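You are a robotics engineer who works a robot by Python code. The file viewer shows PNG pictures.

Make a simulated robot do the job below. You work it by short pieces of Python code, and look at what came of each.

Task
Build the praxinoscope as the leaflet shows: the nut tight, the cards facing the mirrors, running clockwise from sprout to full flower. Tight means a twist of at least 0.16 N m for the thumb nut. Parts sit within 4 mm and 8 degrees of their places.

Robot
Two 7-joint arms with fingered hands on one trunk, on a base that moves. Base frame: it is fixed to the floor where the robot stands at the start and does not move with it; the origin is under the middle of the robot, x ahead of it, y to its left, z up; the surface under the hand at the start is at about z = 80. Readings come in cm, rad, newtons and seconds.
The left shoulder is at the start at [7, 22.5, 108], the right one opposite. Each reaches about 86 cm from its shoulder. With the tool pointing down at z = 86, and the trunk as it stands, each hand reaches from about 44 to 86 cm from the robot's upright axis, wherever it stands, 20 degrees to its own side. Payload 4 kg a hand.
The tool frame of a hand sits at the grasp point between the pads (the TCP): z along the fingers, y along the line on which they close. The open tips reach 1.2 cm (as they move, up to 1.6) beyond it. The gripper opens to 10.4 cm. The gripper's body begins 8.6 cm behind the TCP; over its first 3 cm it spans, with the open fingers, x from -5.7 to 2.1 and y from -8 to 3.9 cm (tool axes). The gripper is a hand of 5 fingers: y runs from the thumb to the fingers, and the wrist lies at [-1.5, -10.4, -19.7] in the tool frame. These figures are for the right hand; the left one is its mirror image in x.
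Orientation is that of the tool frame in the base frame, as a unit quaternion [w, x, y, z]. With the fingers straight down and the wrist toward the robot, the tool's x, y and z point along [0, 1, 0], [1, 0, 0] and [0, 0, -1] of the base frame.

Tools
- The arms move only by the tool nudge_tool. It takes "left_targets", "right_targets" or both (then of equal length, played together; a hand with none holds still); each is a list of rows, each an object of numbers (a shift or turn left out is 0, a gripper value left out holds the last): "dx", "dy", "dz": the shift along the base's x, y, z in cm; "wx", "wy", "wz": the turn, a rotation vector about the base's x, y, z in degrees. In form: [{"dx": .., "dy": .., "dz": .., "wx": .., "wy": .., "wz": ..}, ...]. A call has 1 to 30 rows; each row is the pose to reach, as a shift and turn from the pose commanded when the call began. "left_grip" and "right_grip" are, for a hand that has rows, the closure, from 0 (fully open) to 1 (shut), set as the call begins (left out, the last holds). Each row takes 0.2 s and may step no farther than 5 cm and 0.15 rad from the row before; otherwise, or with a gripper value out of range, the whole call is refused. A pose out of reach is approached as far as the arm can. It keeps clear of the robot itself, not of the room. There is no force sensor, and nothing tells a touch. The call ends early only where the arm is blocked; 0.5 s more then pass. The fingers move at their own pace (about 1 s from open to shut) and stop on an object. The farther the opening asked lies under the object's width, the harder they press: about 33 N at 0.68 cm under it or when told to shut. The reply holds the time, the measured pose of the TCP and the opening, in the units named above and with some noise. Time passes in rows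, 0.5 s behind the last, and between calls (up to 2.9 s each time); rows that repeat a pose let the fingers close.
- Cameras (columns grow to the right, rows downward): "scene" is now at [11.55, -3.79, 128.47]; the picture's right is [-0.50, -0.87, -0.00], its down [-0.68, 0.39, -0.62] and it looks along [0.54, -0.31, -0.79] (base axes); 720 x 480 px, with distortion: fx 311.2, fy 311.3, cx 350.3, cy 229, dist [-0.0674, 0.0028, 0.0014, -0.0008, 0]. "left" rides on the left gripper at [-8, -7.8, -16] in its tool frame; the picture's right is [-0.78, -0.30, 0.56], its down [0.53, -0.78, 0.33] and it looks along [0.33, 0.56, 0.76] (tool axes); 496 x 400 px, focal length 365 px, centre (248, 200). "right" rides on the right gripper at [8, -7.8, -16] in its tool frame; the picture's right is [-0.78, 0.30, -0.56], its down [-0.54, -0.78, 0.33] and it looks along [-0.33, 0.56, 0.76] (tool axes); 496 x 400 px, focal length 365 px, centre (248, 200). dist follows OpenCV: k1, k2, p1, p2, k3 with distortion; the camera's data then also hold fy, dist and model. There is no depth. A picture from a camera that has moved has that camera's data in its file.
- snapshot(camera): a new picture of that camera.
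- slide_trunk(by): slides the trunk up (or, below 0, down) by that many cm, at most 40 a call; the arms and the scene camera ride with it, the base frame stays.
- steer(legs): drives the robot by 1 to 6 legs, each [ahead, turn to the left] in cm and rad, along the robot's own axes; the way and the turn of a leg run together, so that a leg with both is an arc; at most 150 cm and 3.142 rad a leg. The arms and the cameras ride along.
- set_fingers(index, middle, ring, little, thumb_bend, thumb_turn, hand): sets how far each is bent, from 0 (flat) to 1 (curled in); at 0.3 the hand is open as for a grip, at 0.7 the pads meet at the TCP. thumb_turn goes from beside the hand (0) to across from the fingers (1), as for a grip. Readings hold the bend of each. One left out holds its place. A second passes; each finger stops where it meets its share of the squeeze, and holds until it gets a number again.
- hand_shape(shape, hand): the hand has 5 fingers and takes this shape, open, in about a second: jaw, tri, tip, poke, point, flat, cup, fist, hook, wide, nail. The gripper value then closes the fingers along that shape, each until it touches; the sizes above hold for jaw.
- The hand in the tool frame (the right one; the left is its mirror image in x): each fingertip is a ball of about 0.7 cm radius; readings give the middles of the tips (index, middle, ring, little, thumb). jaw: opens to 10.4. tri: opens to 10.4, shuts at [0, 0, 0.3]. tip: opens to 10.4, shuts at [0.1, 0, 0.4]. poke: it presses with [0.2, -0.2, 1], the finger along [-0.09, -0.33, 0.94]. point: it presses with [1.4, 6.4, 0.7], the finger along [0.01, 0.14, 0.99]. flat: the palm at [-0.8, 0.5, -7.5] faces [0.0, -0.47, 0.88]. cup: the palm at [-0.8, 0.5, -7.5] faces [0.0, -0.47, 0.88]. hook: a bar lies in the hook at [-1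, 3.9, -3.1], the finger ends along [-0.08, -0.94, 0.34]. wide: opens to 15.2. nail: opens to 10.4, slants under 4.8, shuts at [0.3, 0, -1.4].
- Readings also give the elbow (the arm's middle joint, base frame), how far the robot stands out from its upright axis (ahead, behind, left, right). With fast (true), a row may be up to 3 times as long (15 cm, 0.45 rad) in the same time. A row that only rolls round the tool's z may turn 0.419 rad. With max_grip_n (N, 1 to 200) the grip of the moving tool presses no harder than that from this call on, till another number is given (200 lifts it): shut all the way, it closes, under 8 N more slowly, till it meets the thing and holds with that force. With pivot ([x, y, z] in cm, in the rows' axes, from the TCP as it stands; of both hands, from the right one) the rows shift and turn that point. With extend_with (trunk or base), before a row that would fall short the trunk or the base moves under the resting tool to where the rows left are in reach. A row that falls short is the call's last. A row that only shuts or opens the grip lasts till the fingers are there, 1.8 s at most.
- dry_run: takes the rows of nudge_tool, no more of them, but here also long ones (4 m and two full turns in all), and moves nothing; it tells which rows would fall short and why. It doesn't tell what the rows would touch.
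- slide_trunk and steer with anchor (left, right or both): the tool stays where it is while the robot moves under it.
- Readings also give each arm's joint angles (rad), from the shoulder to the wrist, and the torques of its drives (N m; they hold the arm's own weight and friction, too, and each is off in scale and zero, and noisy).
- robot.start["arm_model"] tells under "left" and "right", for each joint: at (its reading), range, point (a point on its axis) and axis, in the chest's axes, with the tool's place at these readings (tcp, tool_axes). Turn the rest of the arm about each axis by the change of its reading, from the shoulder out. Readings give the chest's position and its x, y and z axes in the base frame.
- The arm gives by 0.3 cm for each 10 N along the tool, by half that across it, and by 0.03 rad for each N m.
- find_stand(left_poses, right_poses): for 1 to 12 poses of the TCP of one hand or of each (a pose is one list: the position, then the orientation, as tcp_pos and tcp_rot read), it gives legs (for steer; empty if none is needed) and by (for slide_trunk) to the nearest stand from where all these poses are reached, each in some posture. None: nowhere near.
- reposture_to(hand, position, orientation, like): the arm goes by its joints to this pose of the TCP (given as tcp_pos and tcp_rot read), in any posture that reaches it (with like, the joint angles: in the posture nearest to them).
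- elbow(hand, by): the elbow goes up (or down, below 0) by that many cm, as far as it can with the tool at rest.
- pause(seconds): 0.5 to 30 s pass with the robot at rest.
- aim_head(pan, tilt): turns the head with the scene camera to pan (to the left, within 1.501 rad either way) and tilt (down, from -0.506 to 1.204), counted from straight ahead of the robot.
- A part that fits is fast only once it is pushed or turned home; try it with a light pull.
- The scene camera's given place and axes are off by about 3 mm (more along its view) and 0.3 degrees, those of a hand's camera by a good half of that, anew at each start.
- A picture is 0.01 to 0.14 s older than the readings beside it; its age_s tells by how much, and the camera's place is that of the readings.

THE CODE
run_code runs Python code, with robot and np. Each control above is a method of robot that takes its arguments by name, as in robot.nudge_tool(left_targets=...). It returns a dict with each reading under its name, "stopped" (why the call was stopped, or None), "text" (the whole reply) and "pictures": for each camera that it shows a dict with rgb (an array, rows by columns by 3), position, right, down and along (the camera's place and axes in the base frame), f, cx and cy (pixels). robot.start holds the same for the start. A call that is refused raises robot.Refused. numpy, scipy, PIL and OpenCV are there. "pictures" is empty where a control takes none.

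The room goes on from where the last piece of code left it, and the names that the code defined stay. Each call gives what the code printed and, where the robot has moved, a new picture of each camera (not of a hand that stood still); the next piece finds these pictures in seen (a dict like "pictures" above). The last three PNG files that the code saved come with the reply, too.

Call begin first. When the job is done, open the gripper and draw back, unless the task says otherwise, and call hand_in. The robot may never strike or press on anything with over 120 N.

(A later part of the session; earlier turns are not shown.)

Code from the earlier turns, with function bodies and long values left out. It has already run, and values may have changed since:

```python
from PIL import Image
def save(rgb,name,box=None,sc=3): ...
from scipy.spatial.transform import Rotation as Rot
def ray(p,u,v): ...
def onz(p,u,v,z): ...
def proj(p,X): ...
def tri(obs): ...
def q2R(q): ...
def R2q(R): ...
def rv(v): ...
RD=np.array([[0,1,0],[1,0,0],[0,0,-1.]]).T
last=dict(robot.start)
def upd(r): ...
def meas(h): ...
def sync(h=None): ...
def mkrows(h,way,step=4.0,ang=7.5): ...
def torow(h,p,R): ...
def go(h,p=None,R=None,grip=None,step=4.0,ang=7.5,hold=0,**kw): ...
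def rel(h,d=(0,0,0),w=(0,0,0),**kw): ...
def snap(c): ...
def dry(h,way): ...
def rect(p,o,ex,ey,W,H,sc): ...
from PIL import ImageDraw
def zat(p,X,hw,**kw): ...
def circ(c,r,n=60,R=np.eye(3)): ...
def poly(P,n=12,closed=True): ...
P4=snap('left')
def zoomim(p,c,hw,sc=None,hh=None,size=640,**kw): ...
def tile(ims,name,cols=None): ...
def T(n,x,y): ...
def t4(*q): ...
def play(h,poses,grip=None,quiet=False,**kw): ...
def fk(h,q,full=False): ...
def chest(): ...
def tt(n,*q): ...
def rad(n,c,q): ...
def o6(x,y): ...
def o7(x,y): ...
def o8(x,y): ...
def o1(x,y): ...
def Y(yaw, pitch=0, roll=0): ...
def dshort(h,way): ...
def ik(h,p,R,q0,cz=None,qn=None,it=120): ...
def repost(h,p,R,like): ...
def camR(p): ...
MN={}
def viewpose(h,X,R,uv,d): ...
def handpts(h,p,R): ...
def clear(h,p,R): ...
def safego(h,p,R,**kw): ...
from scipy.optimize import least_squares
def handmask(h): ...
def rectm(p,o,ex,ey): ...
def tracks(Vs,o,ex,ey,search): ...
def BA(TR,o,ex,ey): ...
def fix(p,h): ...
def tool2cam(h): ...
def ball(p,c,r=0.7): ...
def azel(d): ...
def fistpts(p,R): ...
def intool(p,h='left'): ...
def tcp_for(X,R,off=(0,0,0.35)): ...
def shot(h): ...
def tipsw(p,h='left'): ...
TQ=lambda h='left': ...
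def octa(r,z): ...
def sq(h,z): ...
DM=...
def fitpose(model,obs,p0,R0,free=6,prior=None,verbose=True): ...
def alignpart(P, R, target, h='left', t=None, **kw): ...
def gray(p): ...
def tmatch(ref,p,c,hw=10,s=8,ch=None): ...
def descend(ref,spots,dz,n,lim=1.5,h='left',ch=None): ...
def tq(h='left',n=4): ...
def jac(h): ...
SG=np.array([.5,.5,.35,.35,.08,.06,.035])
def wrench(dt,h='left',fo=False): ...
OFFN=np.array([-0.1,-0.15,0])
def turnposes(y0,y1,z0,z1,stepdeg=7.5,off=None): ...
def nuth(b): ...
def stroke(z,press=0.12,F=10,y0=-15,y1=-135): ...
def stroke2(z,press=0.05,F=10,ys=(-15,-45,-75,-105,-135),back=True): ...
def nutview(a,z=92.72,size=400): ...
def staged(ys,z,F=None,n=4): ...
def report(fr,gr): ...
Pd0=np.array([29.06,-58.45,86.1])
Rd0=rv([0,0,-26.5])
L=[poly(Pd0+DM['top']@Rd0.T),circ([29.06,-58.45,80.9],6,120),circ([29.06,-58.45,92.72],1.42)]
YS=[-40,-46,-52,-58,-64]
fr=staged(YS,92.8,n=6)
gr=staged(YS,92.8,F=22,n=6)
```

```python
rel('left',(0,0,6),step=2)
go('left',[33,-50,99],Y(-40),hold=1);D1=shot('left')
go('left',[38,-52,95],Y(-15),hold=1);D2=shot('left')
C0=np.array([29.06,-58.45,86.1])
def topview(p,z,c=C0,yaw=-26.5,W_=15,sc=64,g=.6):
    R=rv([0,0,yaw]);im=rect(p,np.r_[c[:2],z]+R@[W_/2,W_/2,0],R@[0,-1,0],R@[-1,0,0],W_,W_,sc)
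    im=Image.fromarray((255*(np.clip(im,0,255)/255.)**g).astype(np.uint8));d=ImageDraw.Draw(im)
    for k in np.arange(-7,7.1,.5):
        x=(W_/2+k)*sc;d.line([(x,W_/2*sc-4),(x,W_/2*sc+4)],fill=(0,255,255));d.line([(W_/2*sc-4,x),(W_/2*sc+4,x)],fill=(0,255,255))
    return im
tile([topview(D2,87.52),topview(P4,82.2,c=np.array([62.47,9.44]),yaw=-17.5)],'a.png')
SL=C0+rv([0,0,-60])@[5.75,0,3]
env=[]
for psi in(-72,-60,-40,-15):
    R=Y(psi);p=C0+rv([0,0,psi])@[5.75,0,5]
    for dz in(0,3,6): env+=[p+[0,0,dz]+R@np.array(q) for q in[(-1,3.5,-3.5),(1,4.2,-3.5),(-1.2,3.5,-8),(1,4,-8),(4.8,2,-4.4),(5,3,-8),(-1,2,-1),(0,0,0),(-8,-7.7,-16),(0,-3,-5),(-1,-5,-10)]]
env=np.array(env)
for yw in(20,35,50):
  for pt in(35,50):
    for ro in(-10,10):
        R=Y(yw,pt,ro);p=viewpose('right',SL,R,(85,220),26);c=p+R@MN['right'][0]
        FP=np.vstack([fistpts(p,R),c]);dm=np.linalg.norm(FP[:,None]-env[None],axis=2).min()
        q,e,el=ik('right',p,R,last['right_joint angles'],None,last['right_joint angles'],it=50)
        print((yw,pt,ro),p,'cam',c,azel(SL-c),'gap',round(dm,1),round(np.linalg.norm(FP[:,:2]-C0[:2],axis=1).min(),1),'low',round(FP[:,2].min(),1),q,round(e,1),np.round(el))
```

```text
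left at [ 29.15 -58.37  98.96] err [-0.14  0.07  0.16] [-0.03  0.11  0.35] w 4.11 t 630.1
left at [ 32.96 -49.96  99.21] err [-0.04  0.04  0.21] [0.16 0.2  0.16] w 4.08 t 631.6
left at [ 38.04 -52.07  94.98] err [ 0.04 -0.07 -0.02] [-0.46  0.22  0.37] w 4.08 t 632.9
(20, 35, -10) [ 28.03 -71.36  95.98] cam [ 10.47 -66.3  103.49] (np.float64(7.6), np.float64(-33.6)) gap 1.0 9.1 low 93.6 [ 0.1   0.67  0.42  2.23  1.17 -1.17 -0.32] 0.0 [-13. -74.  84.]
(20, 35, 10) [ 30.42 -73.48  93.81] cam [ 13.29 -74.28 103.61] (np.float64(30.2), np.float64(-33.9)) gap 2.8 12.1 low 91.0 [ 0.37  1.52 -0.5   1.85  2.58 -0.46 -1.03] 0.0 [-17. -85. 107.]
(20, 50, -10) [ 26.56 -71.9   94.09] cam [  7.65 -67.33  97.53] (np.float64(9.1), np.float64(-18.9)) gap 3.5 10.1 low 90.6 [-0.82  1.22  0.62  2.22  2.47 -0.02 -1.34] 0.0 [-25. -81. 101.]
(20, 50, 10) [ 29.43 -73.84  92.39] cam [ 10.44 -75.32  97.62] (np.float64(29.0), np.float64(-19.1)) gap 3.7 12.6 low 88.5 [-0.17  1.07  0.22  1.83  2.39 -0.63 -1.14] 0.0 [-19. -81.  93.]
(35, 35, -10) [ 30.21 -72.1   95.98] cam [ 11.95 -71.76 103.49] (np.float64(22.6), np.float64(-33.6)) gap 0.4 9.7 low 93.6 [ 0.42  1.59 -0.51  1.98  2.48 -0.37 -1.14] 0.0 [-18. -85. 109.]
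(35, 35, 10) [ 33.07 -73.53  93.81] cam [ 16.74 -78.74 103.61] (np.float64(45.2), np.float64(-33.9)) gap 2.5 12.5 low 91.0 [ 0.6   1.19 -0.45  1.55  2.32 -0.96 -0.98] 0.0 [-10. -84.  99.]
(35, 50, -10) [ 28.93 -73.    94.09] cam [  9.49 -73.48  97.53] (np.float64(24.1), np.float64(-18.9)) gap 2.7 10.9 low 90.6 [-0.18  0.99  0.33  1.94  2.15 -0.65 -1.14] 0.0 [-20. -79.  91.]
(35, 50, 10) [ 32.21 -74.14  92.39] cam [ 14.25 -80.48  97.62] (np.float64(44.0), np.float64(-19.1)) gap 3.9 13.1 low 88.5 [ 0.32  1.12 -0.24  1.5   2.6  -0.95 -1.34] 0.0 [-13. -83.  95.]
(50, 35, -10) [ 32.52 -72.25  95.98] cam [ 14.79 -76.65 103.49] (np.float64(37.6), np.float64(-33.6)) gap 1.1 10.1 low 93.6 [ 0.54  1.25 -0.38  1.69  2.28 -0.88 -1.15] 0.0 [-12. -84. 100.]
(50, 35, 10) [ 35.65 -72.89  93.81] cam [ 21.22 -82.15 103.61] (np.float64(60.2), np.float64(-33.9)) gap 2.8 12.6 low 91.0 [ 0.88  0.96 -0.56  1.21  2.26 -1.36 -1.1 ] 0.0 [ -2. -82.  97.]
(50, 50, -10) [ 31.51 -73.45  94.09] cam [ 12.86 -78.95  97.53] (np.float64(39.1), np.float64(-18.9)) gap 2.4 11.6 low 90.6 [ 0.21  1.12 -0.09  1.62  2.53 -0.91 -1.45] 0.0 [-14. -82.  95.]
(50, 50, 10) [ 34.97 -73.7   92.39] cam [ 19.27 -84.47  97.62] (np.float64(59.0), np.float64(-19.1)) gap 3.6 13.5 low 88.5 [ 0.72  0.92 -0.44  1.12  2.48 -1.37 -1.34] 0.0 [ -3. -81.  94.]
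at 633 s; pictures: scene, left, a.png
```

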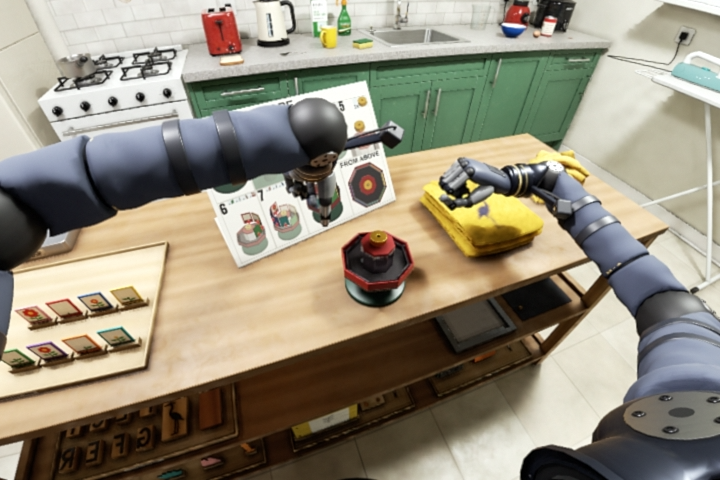

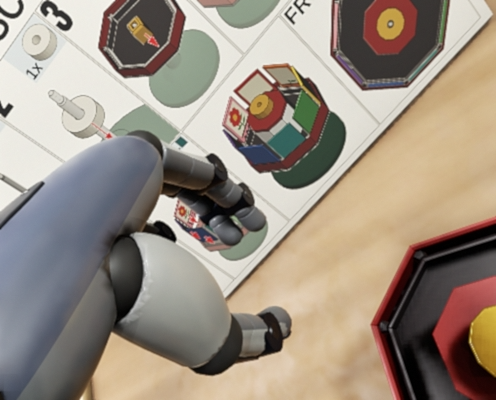

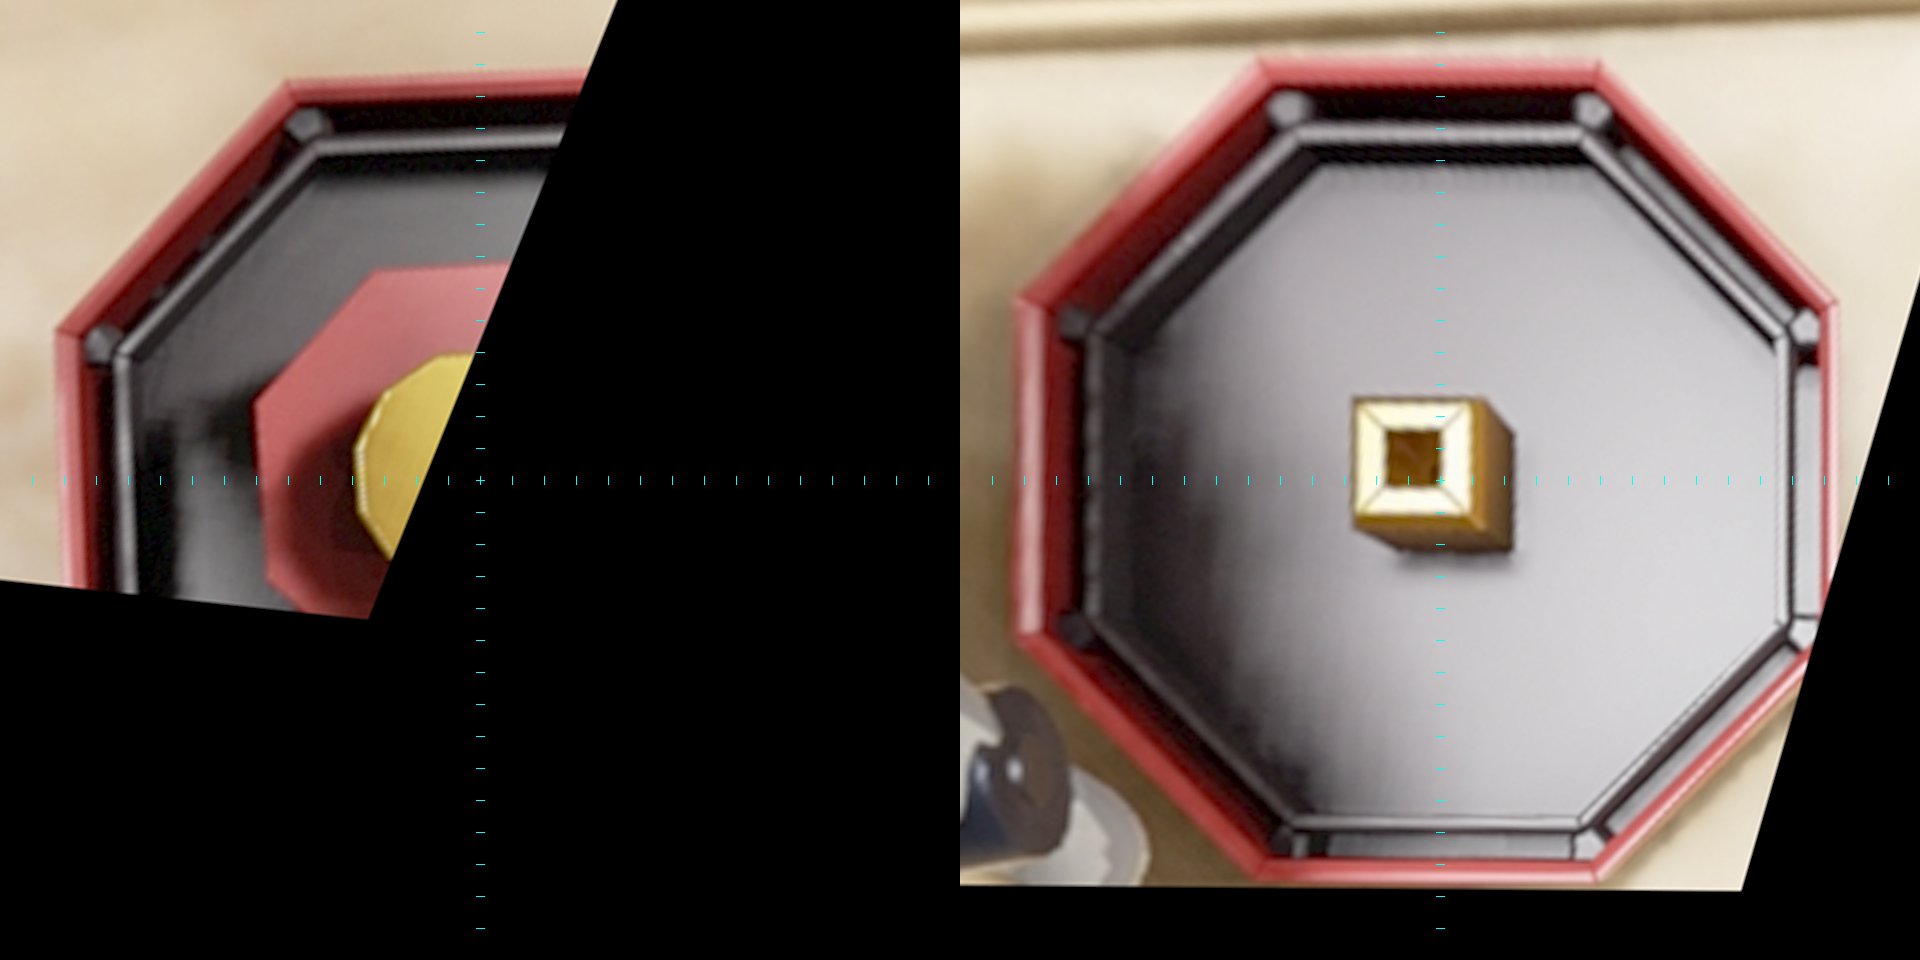

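```python
ROB2=Y(32,46,10);POB2=viewpose('right',SL,ROB2,(85,225),28);c=POB2+ROB2@MN['right'][0]
FP=np.vstack([fistpts(POB2,ROB2),c]);print(POB2,c,azel(SL-c),np.linalg.norm(FP[:,None]-env[None],axis=2).min(),FP[np.argsort(FP[:,2])[:3]],dshort('right',[(POB2,ROB2)]))
go('right',POB2,ROB2,step=2);print(last['right_joint angles'],last['right_elbow'])
go('left',[38,-35,100],Y(-15),grip=0.8)
UV=rv([0,0,-15])
CARD={n:UV@np.array([u,v,86.37]) for n,(u,v) in dict(red=(49.57,8.2),orange=(41.13,2.63),yellow=(49.57,-2.93),green=(41.13,13.75),teal=(41.13,-2.93),blue=(49.57,2.63),purple=(41.13,8.2),pink=(49.57,13.75)).items()}
X=CARD['red']
go('left',X+[0,0,6],Y(-15));go('left',X+[0,0,2.5],Y(-15),step=1.5,hold=1);a=shot('left');print(a['tips']['left'])
def cardlines(c,R,w=3.95,t=0.34,H=5.5):
    # c: middle of the top edge; R columns: normal(out), along, up
    T_=np.array([[t/2,w/2,0],[t/2,-w/2,0],[-t/2,-w/2,0],[-t/2,w/2,0]]);Fr=np.array([[-t/2,w/2,0],[-t/2,-w/2,0],[-t/2,-w/2,-H],[-t/2,w/2,-H]])
    return [poly(c+T_@R.T,10),poly(c+Fr@R.T,14)]
b=shot('right')
tile([zat(a,X-[0,0,2],70,size=900,lines=cardlines(X,UV),gain=.8),zat(b,SL,100,size=900,lines=[poly(C0+DM['top']@Rd0.T)])],'a.png')
```

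```text
[ 30.47 -75.02  93.87] [ 12.55 -80.2  100.37] (np.float64(40.9), np.float64(-23.7)) 4.47018769114744 [[ 30.44 -82.02  90.25]
 [ 27.74 -78.72  90.77]
 [ 25.04 -75.41  91.28]] every row is in reach
right at [ 30.57 -74.99  93.94] err [0.1  0.03 0.07] [-0.05  0.1   0.3 ] w 9.6 t 634.2
[0.197, 1.15, -0.056, 1.597, 2.461, -0.93, -1.164] [-14.54, -82.61, 95.81]
left at [ 37.77 -34.87  99.93] err [-0.23  0.13 -0.07] [0.02 0.16 0.21] w 2.03 t 635.7
left at [49.79 -4.82 92.36] err [-0.21  0.09 -0.01] [0.04 0.32 0.21] w 2.07 t 638.1
left at [50.03 -4.91 88.83] err [ 0.03 -0.   -0.04] [0.02 0.16 0.21] w 2.07 t 639.9
[[-0.94  1.63  0.42]
 [ 0.92  1.64  0.37]
 [ 2.53 -0.72 -5.54]
 [ 3.66 -0.78 -6.27]
 [-0.04 -1.84  0.3 ]]
at 640 s; pictures: scene, right, left, a.png
```

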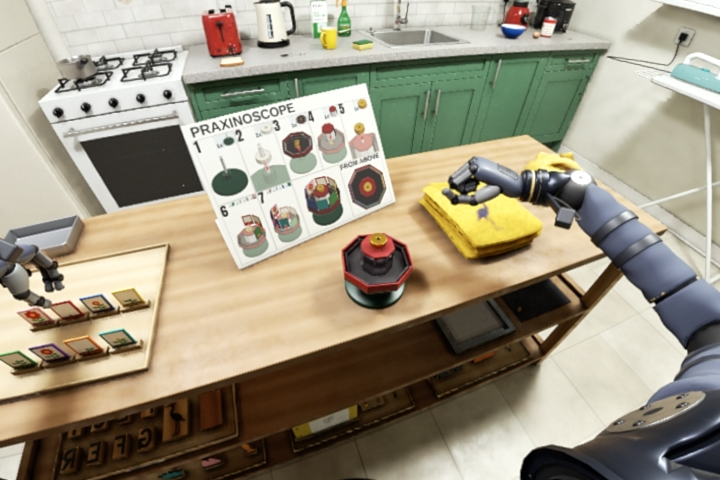

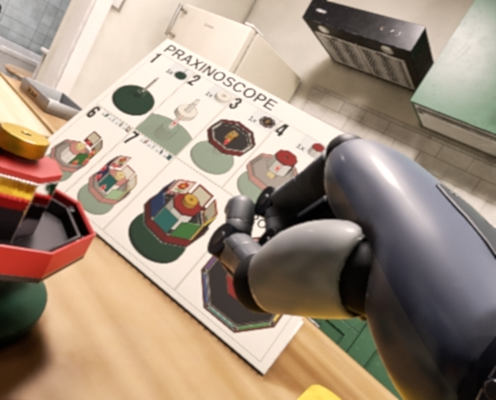

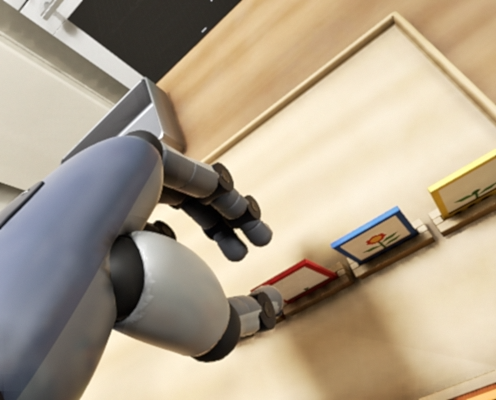

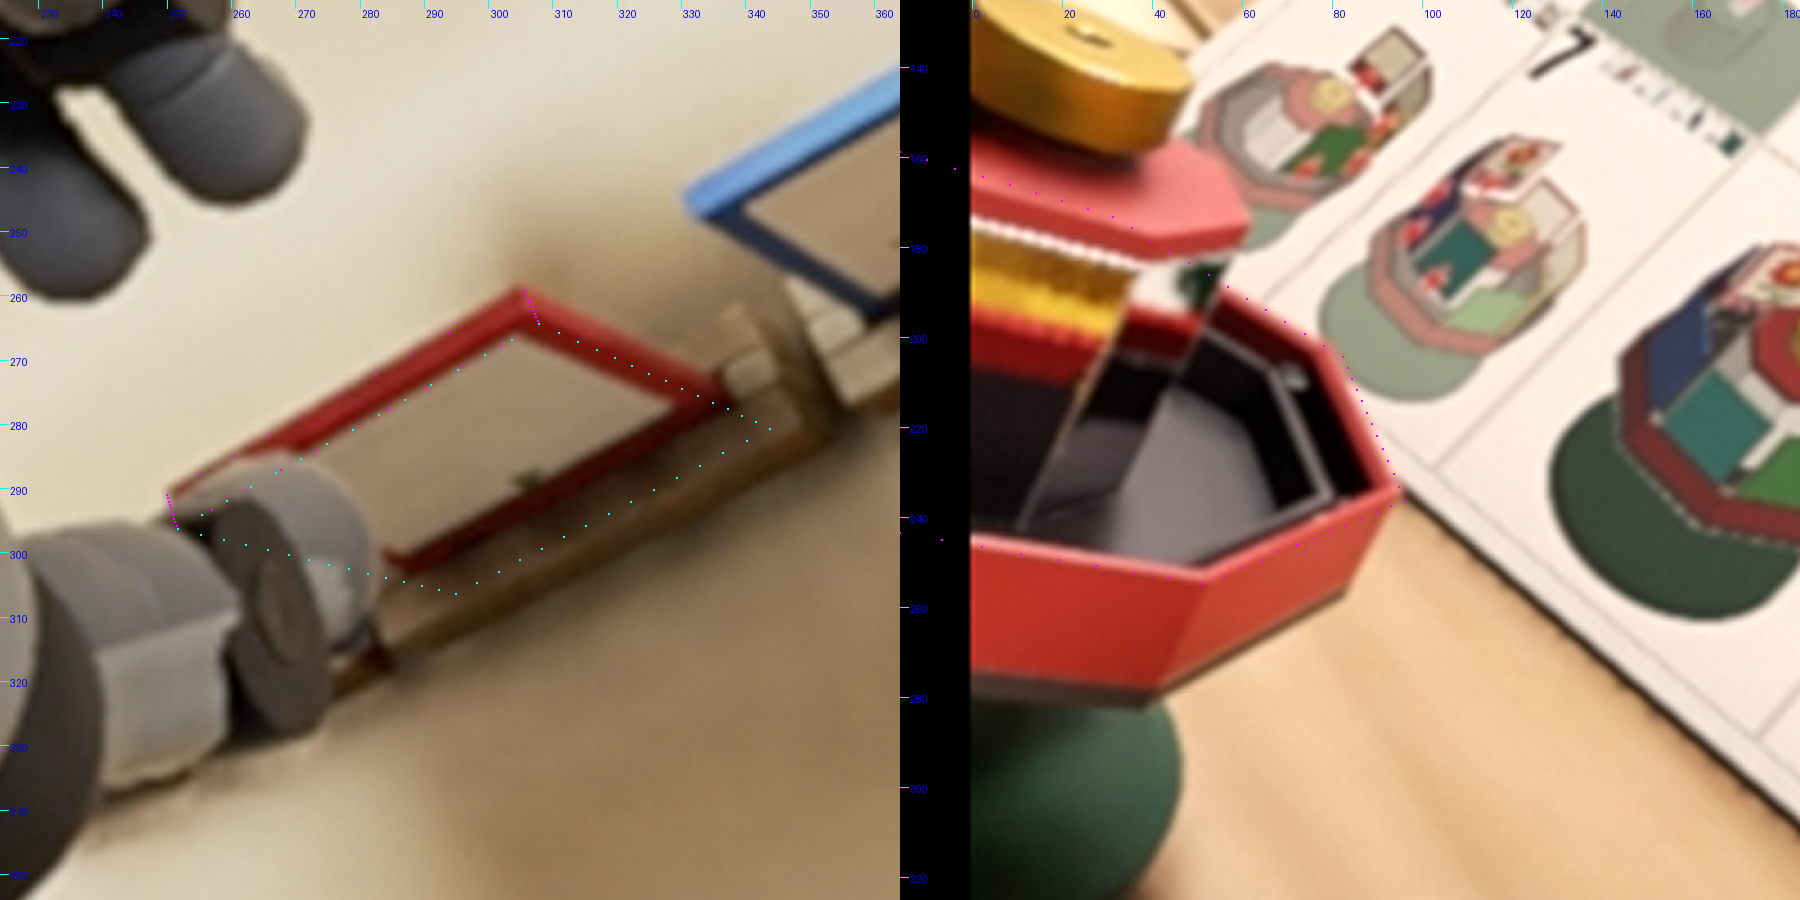

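```python
go('left',X+[0,0,-0.77],Y(-15),step=1,hold=1);a=shot('left');print(a['tcp']['left'][0]-X)
rel('left',grip=1.0,max_grip_n=7,hold=4);b=shot('left');print(b['tips']['left'],TQ())
rel('left',(0,0,1.5),step=0.4,hold=1);c=shot('left');print(c['tips']['left'],TQ())
rel('left',(0,0,6.5),step=1.5,hold=1);d=shot('left');print(d['tips']['left'],TQ())
tile([zoomim(p,(280,275),70,size=640,gain=.7) for p in(a,b,c,d)],'a.png',cols=2)
```

```text
left at [50.   -4.96 85.7 ] err [-0.   -0.05  0.1 ] [0.04 0.32 0.21] w 2.07 t 641.1
[-0.04 -0.04 -0.73]
left at [50.   -4.98 85.69] err [-0.   -0.07  0.09] [0.02 0.16 0.21] w 0.02 t 643.3
[[-0.9   0.46  0.4 ]
 [ 0.88  0.64  0.37]
 [ 2.46 -0.64 -6.29]
 [ 3.63 -0.78 -6.9 ]
 [ 0.06 -0.93  0.24]] [ 9.93  2.29  8.    0.81 -0.41  0.56  0.05]
left at [50.03 -4.91 87.1 ] err [ 0.03 -0.   -0.  ] [0.04 0.32 0.21] w 0.01 t 644.6
[[-0.9   0.46  0.4 ]
 [ 0.88  0.51  0.44]
 [ 2.46 -0.53 -6.48]
 [ 3.64 -0.65 -7.06]
 [-0.04 -0.9   0.19]] [10.5   1.54  8.27  0.42 -0.38  0.56  0.04]
left at [50.11 -4.92 93.67] err [ 0.11 -0.01  0.07] [0.04 0.32 0.21] w 0.01 t 646.1
[[-0.9   0.46  0.4 ]
 [ 0.88  0.51  0.44]
 [ 2.46 -0.53 -6.48]
 [ 3.64 -0.65 -7.06]
 [-0.04 -0.9   0.19]] [10.07  0.64  8.66  0.27 -0.4   0.58  0.05]
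at 646 s; pictures: scene, left, a.png
```

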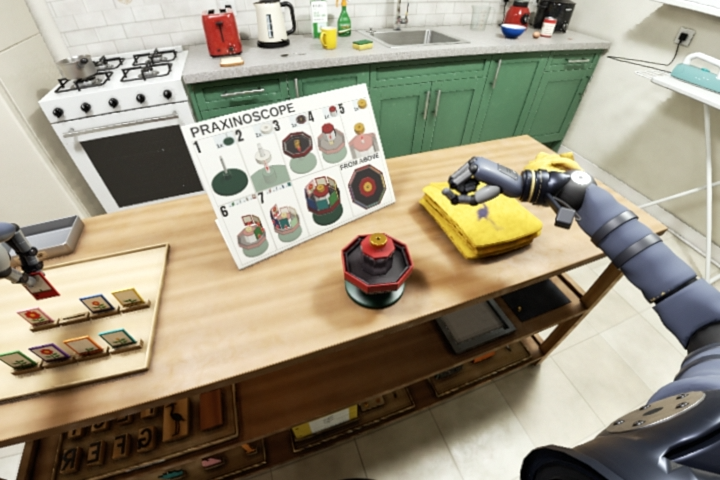

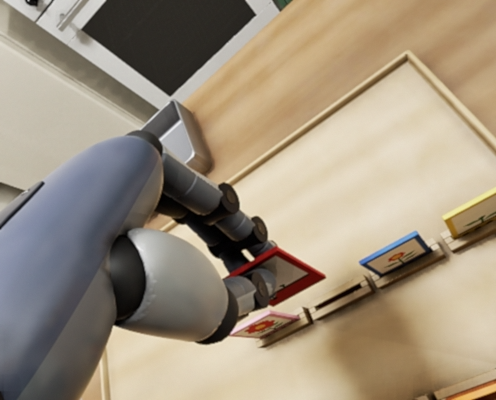

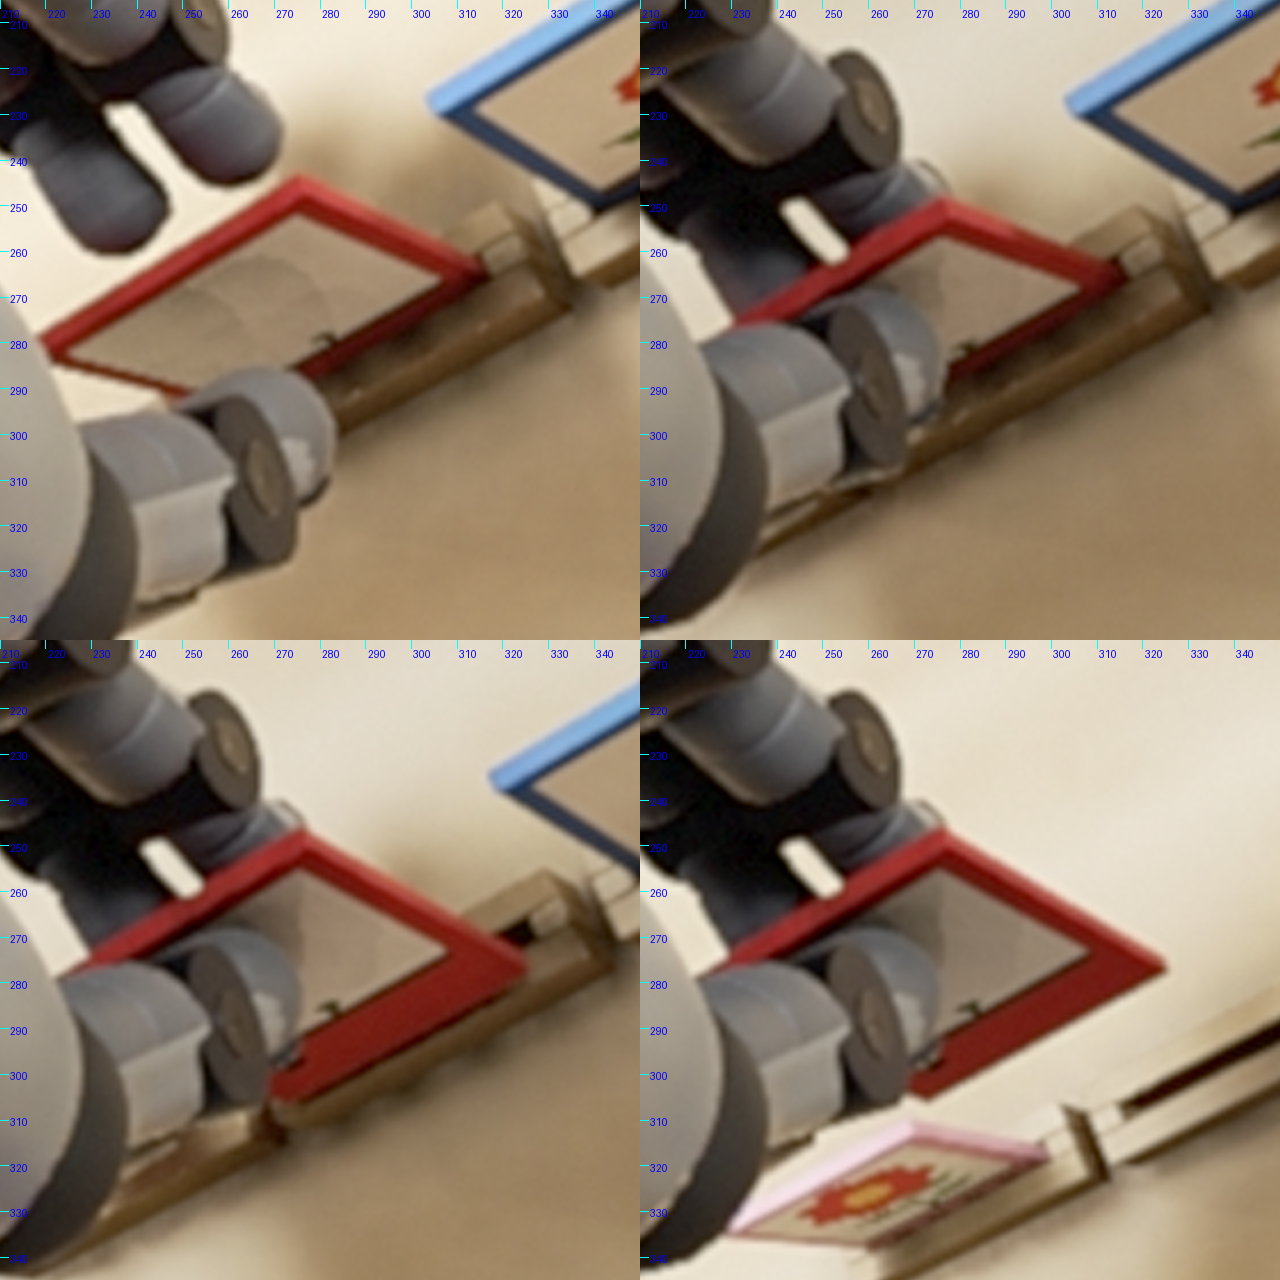

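```python
def slotpt(psi,r=5.74,z=0,C=None): return (C0 if C is None else C)*[1,1,0]+rv([0,0,psi])@[r,0,z]
psi=-71.5
rel('left',(0,0,5),step=3,quiet=True)
go('left',[36,-42,100],Y(-45),step=3.5)
go('left',slotpt(psi,5.9,99.5),Y(psi),step=3)
go('left',slotpt(psi,5.9,93.5),Y(psi),step=1.5,hold=2);a=shot('left');b=shot('right');print(a['tips']['left'])
tile([zoomim(a,(320,290),105,size=950,gain=.6),zoomim(b,(85,195),85,size=950,gain=.8)],'a.png')
```

```text
left at [ 36.07 -42.1  100.29] err [ 0.07 -0.1   0.29] [0.11 0.04 0.18] w 0.02 t 649.9
left at [ 30.86 -64.14  99.54] err [-0.07 -0.09  0.04] [0.09 0.13 0.5 ] w 0.02 t 652.0
left at [ 30.84 -64.18  93.6 ] err [-0.09 -0.13  0.1 ] [ 0.11  0.02 -0.08] w 0.02 t 654.0
[[-0.9   0.46  0.4 ]
 [ 0.88  0.51  0.44]
 [ 2.5  -0.39 -6.61]
 [ 3.64 -0.65 -7.06]
 [ 0.01 -0.81  0.33]]
at 654 s; pictures: scene, left, a.png
```

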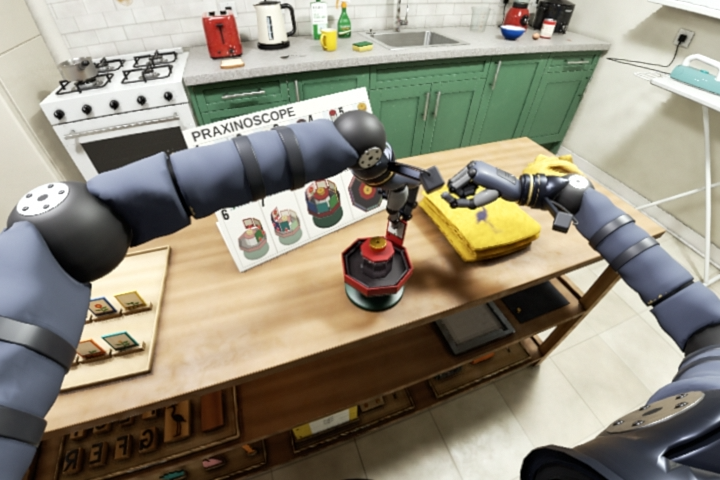

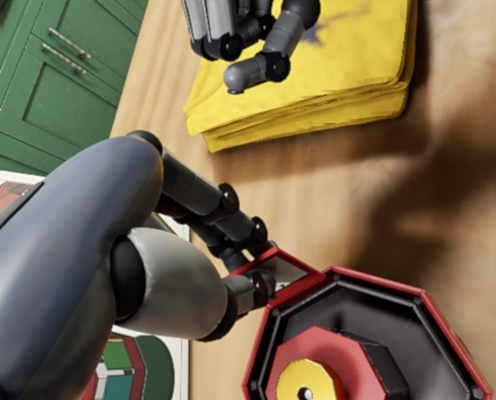

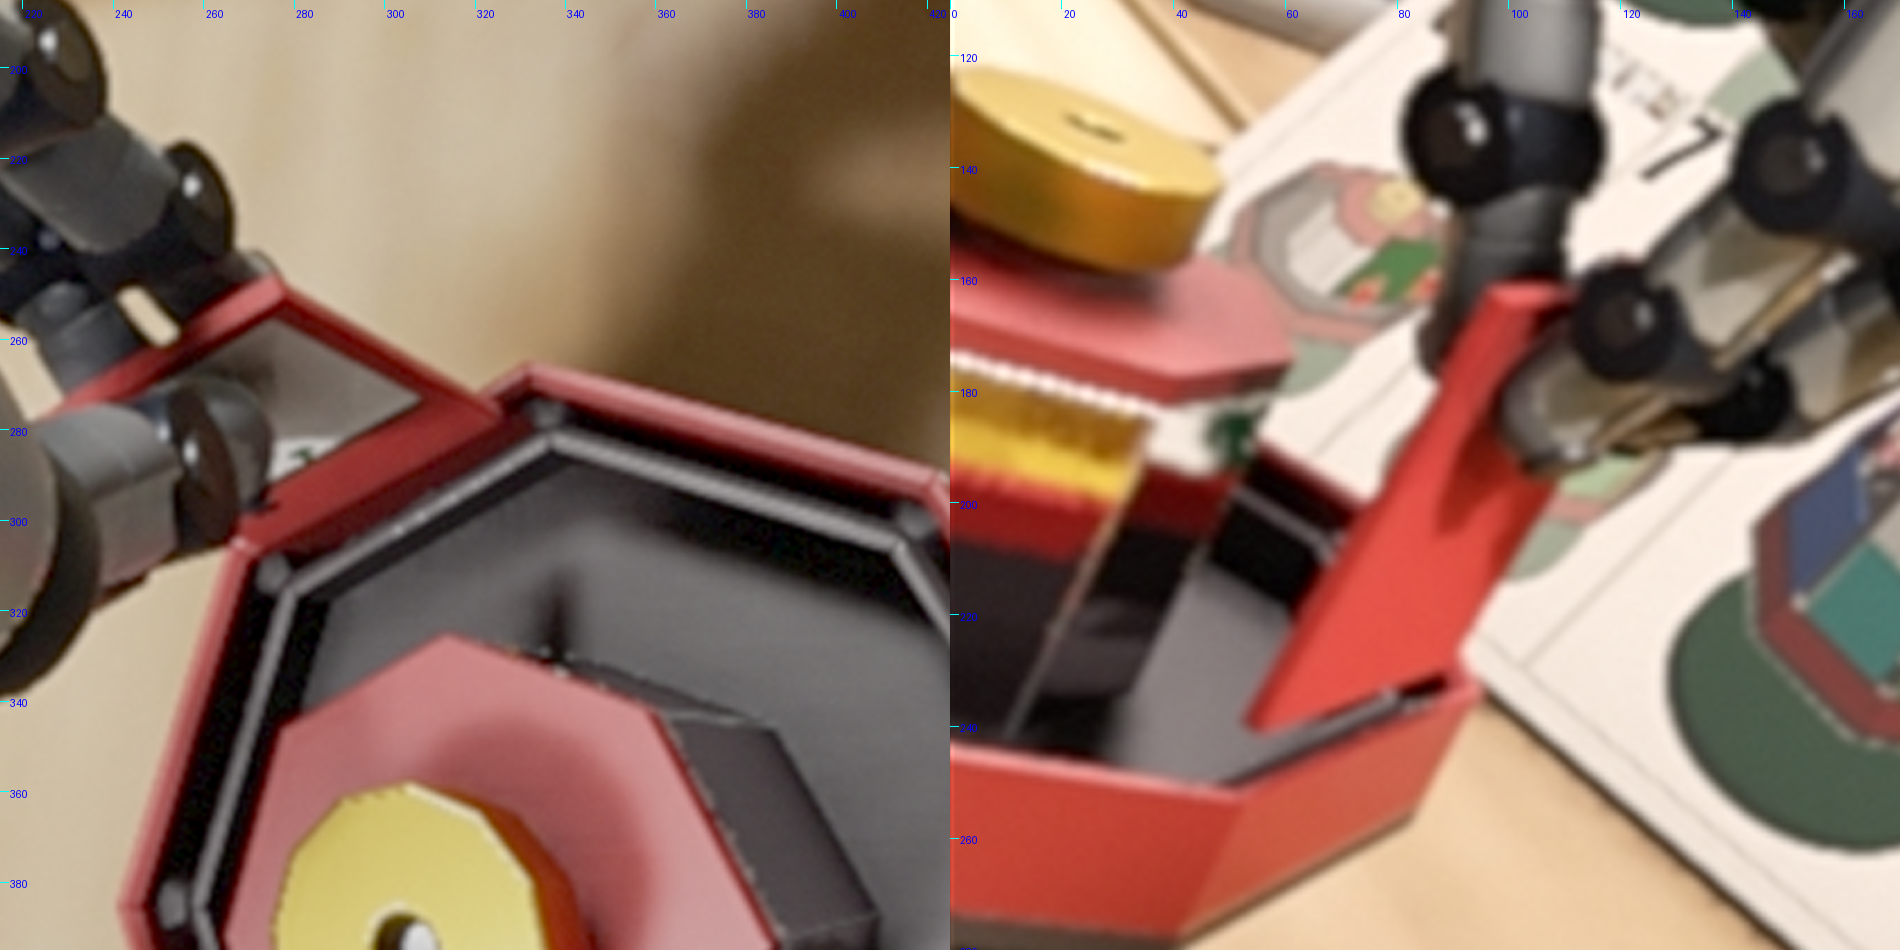

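```python
CW,CT,CH=3.95,0.32,5.5
def cm():
    return {n:np.array([[sx*CT/2,sy*CW/2,z]]) for n,(sx,sy,z) in dict(tin=(-1,-1,CH),ton=(1,-1,CH),bin=(-1,-1,0),bon=(1,-1,0),tif=(-1,1,CH),tof=(1,1,CH),bif=(-1,1,0),bof=(1,1,0)).items()}
CM=cm()
DM['inner']=octa(5.83,1.42);DM['post']=octa(6.24,1.42);DM['floor']=octa(5.68,0.3);DM['nut']=np.array([[0,0,6.7]])
def cardedges(P,R):
    g=lambda *k:P+np.vstack([CM[i] for i in k])@R.T
    return [poly(g('tin','bin','bif','tif'),14),poly(g('ton','bon','bof','tof'),14)]
def drumedges(P,R): return [poly(P+DM['top']@R.T,14),poly(P+DM['inner']@R.T,14)]
def fitboth(dobs,cobs,psi,n='a'):
    Pd,Rd=fitpose(DM,[(k,T(n,*q)) for k,L in dobs.items() for q in L],C0.copy(),rv([0,0,psi]),prior=[9,9,9,.001,.001,9])
    t,R=a['tcp']['left']
    Pc,Rc=fitpose(CM,[(k,T(n,*q)) for k,L in cobs.items() for q in L],t+R@[0,-.2,4.8],R@RD.T)
    loc=Rd.T@(Pc-Pd);print('card bottom in slot frame (r,tang,z)',loc,'lean out/along/yaw',np.degrees([(Rd.T@Rc)[0,2],(Rd.T@Rc)[1,2],(Rd.T@Rc)[1,0]]),'in tool',R.T@(Pc-t))
    L=cardedges(Pc,Rc)+drumedges(Pd,Rd)
    tile([zat(a,Pc+[0,0,1],62,size=900,gain=.6,lines=L),zat(b,Pc+[0,0,2],55,size=900,gain=.8,lines=L)],'b.png')
    return Pd,Rd,Pc,Rc
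Pd,Rd,Pc,Rc=fitboth(dict(top=[(528,363),(938,471),(230,540),(118,905),(1483,686),(1240,803)],post=[(545,413),(272,575),(173,905),(917,522)],inner=[(552,440),(289,594),(902,545),(201,907)],bot=[(1413,815),(1180,930)]),
 dict(ton=[(277,277),(1517,302)],tin=[(287,300),(1491,290)],bin=[(499,416),(1245,722)],bon=[(1267,733)],bif=[(262,545)],bof=[(1460,655)]),psi)
```

```text
pos [ 28.91 -58.35  86.1 ] axis tilt(deg toward x,y) [0. 0.] yaw -69.5 res [0.4 1.2 0.9 1.1 1.9 0.8 1.3 0.8 0.5 1.3 0.2 0.8 0.9 1.1 2.  2.7]
pos [ 30.83 -63.9   88.84] axis tilt(deg toward x,y) [ 0.62 -2.11] yaw -70.4 res [0.9 3.1 0.8 2.8 1.9 1.2 0.2 1.1 0.9]
card bottom in slot frame (r,tang,z) [ 5.87 -0.14  2.74] lean out/along/yaw [ 2.2  -0.16 -0.93] in tool [ 0.05 -0.28  4.72]
at 654 s; pictures: b.png
```

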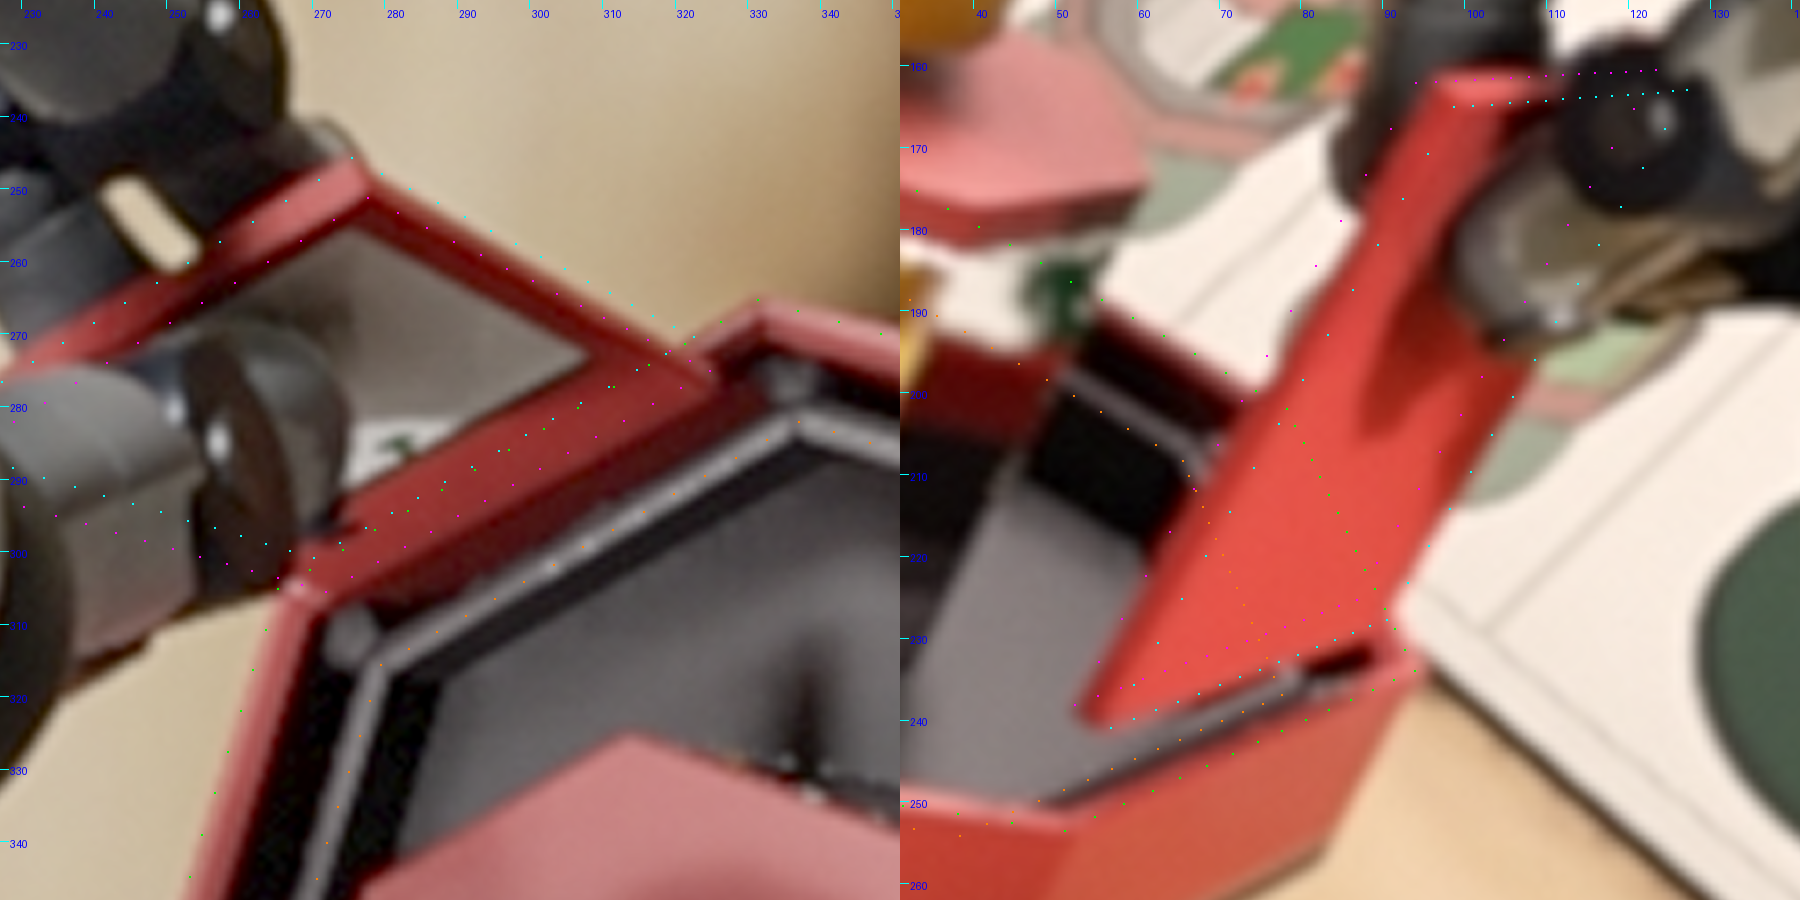

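```python
def campert(p,x):
    q=dict(p);R=Rot.from_rotvec(x[3:]).as_matrix()@camR(p);q['position']=p['position']+x[:3];q['right'],q['down'],q['along']=R.T;return q
SGN=dict(tin=(-1,-1,1),ton=(1,-1,1),bin=(-1,-1,0),bon=(1,-1,0),tif=(-1,1,1),tof=(1,1,1),bif=(-1,1,0),bof=(1,1,0))
DIM=np.array([0.32,3.95,5.5])
def joint(dobs,cobs,psi,n='a',dimsd=(.003,.003,.003),show=True,hw=(62,55)):
    global CM
    D_=[(k,T(n,*q)) for k,L in dobs.items() for q in L];C_=[(k,T(n,*q)) for k,L in cobs.items() for q in L]
    t,R=a['tcp']['left'];Pc0=t+R@[0,-.2,4.75];Rc0=R@RD.T
    def un(x):
        cams={'left':campert(a,x[13:19]),'right':campert(b,x[19:25])}
        return C0+x[:3],rv([0,0,psi+x[3]]),Pc0+x[4:7],Rot.from_rotvec(x[7:10]).as_matrix()@Rc0,DIM+x[10:13],cams
    x=np.zeros(25)
    Pd,Rd,*_=un(x);idx=[np.argmin(np.linalg.norm(proj(p,Pd+DM[k]@Rd.T)-[u,v],axis=1)) for k,(p,u,v) in D_]
    sd=np.r_[.1,.1,.05,20,1,1,1,.2,.2,.2,dimsd,[.08]*3,[.0015]*3,[.08]*3,[.0015]*3]
    def f(x):
        Pd,Rd,Pc,Rc,dm,cams=un(x)
        r=[proj(cams[p['h']],Pd+Rd@DM[k][i])[0]-[u,v] for (k,(p,u,v)),i in zip(D_,idx)]
        r+=[proj(cams[p['h']],Pc+Rc@(np.array(SGN[k])*dm*[.5,.5,1]))[0]-[u,v] for k,(p,u,v) in C_]
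        return np.r_[np.concatenate(r)/0.7,x/sd]
    s=least_squares(f,x,loss='soft_l1',f_scale=1.5);Pd,Rd,Pc,Rc,dm,cams=un(s.x)
    res=np.round(np.linalg.norm(s.fun[:2*(len(D_)+len(C_))].reshape(-1,2),axis=1)*.7,1)
    loc=Rd.T@(Pc-Pd);Rl=Rd.T@Rc
    tl_=cams['left']['position']-camR(cams['left'])@MN['left'][1].T@MN['left'][0]
    print('drum',Pd,round(psi+s.x[3],1),'dims',dm,'res',res[:len(D_)],res[len(D_):]);print('cam',s.x[13:16],s.x[19:22],'intool',R.T@(Pc-tl_))
    print('card bottom (r,tang,z)',loc,'lean out/along, yaw',np.degrees([Rl[0,2],Rl[1,2],Rl[1,0]]))
    if show:
        g=lambda *k:Pc+(np.array([SGN[i] for i in k])*dm*[.5,.5,1])@Rc.T
        L=[poly(g('tin','bin','bif','tif'),14),poly(g('ton','bon','bof','tof'),14)]+drumedges(Pd,Rd)
        tile([zat(cams['left'],Pc+[0,0,1],hw[0],size=900,gain=.6,lines=L),zat(cams['right'],Pc+[0,0,2],hw[1],size=900,gain=.8,lines=L)],'b.png')
    return dict(Pd=Pd,Rd=Rd,Pc=Pc,Rc=Rc,psi=psi+s.x[3],t=tl_,dm=dm,cams=cams)
DM['top']=octa(6.70,2.1);DM['bot']=octa(6.70,0.3)
dob=dict(top=[(528,363),(938,471),(230,540),(118,905),(1483,686),(1240,803)],post=[(545,413),(272,575),(173,905),(917,522)],inner=[(552,440),(289,594),(902,545),(201,907)],bot=[(1413,815),(1180,930)],nut=[(1094,128)])
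cob=dict(ton=[(277,277),(1517,302)],tin=[(287,300),(1491,290)],bin=[(499,416),(1245,722)],bon=[(1267,733)],bif=[(262,545)],bof=[(1460,655)])
J=joint(dob,cob,psi,dimsd=(.1,.1,.2))
```

```text
drum [ 28.97 -58.42  86.11] -69.7 dims [0.28 3.91 5.64] res [0.7 2.1 1.  0.5 0.5 1.5 1.4 1.  0.2 1.2 0.3 1.1 0.7 0.9 3.2 0.7 2.2] [0.1 1.  0.6 0.3 0.3 0.7 0.2 0.4 0.8]
cam [ 0.04 -0.06  0.04] [ 0.01  0.04 -0.08] intool [ 0.08 -0.33  4.87]
card bottom (r,tang,z) [ 5.81 -0.11  2.62] lean out/along, yaw [ 2.98 -0.76 -1.62]
at 654 s; pictures: b.png
```

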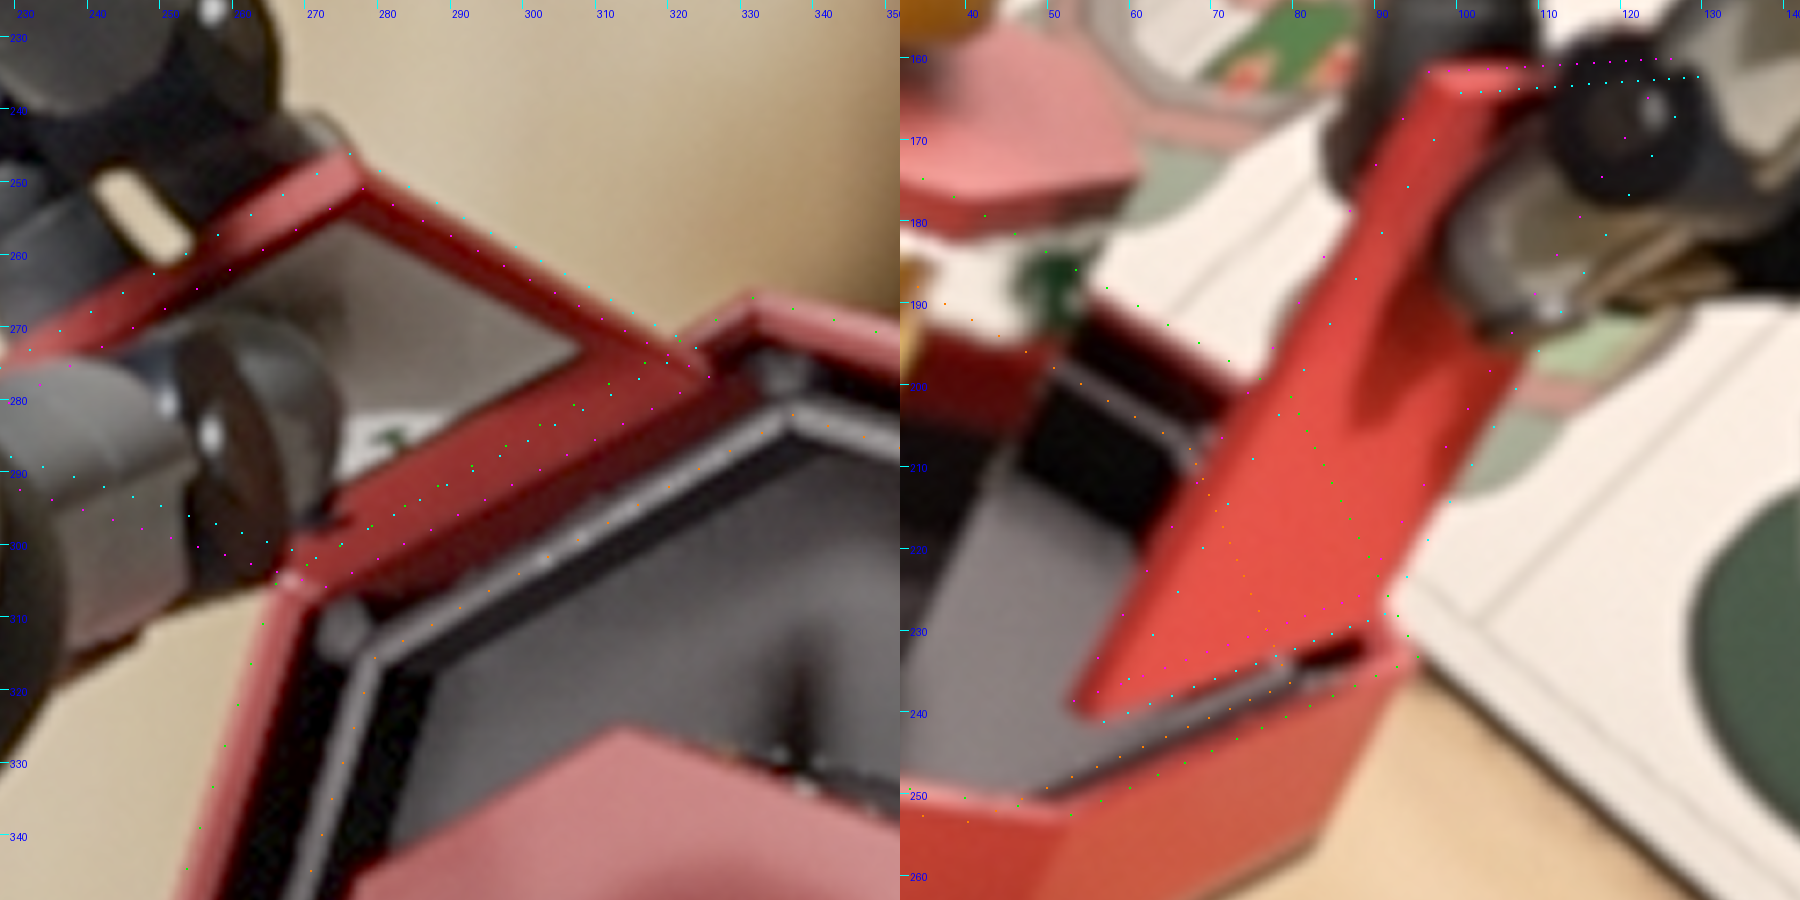

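```python
DIM=np.array([0.3,3.9,5.6])
def place(J,r,tang,z,lean=0,**kw):
    Rt=J['Rd']@rv([0,lean,0]);Rc=Rt@J['Rc'].T;tgt=J['Pd']+J['Rd']@[r,tang,z]
    d=tgt+Rc@(J['t']-J['Pc'])-J['t']
    base=a['cmd']['left']
    return go('left',base[0]+d,Rc@base[1],**kw)
place(J,5.62,0,2.5,quiet=True);t0=tq(n=2)
place(J,5.62,0,1.68,step=0.3,hold=1);t1=tq(n=2);print(wrench(t1-t0,fo=True))
a=shot('left');b=shot('right')
tile([zoomim(a,(305,290),80,size=950,gain=.6),zoomim(b,(70,205),65,size=950,gain=.8)],'a.png')
```

```text
left at [ 30.87 -63.67  92.43] err [-0.08 -0.1  -0.14] [-0.06  0.21  0.02] w 0.02 t 656.5
[-0.1   0.1   0.11]
at 658 s; pictures: scene, left, a.png
```

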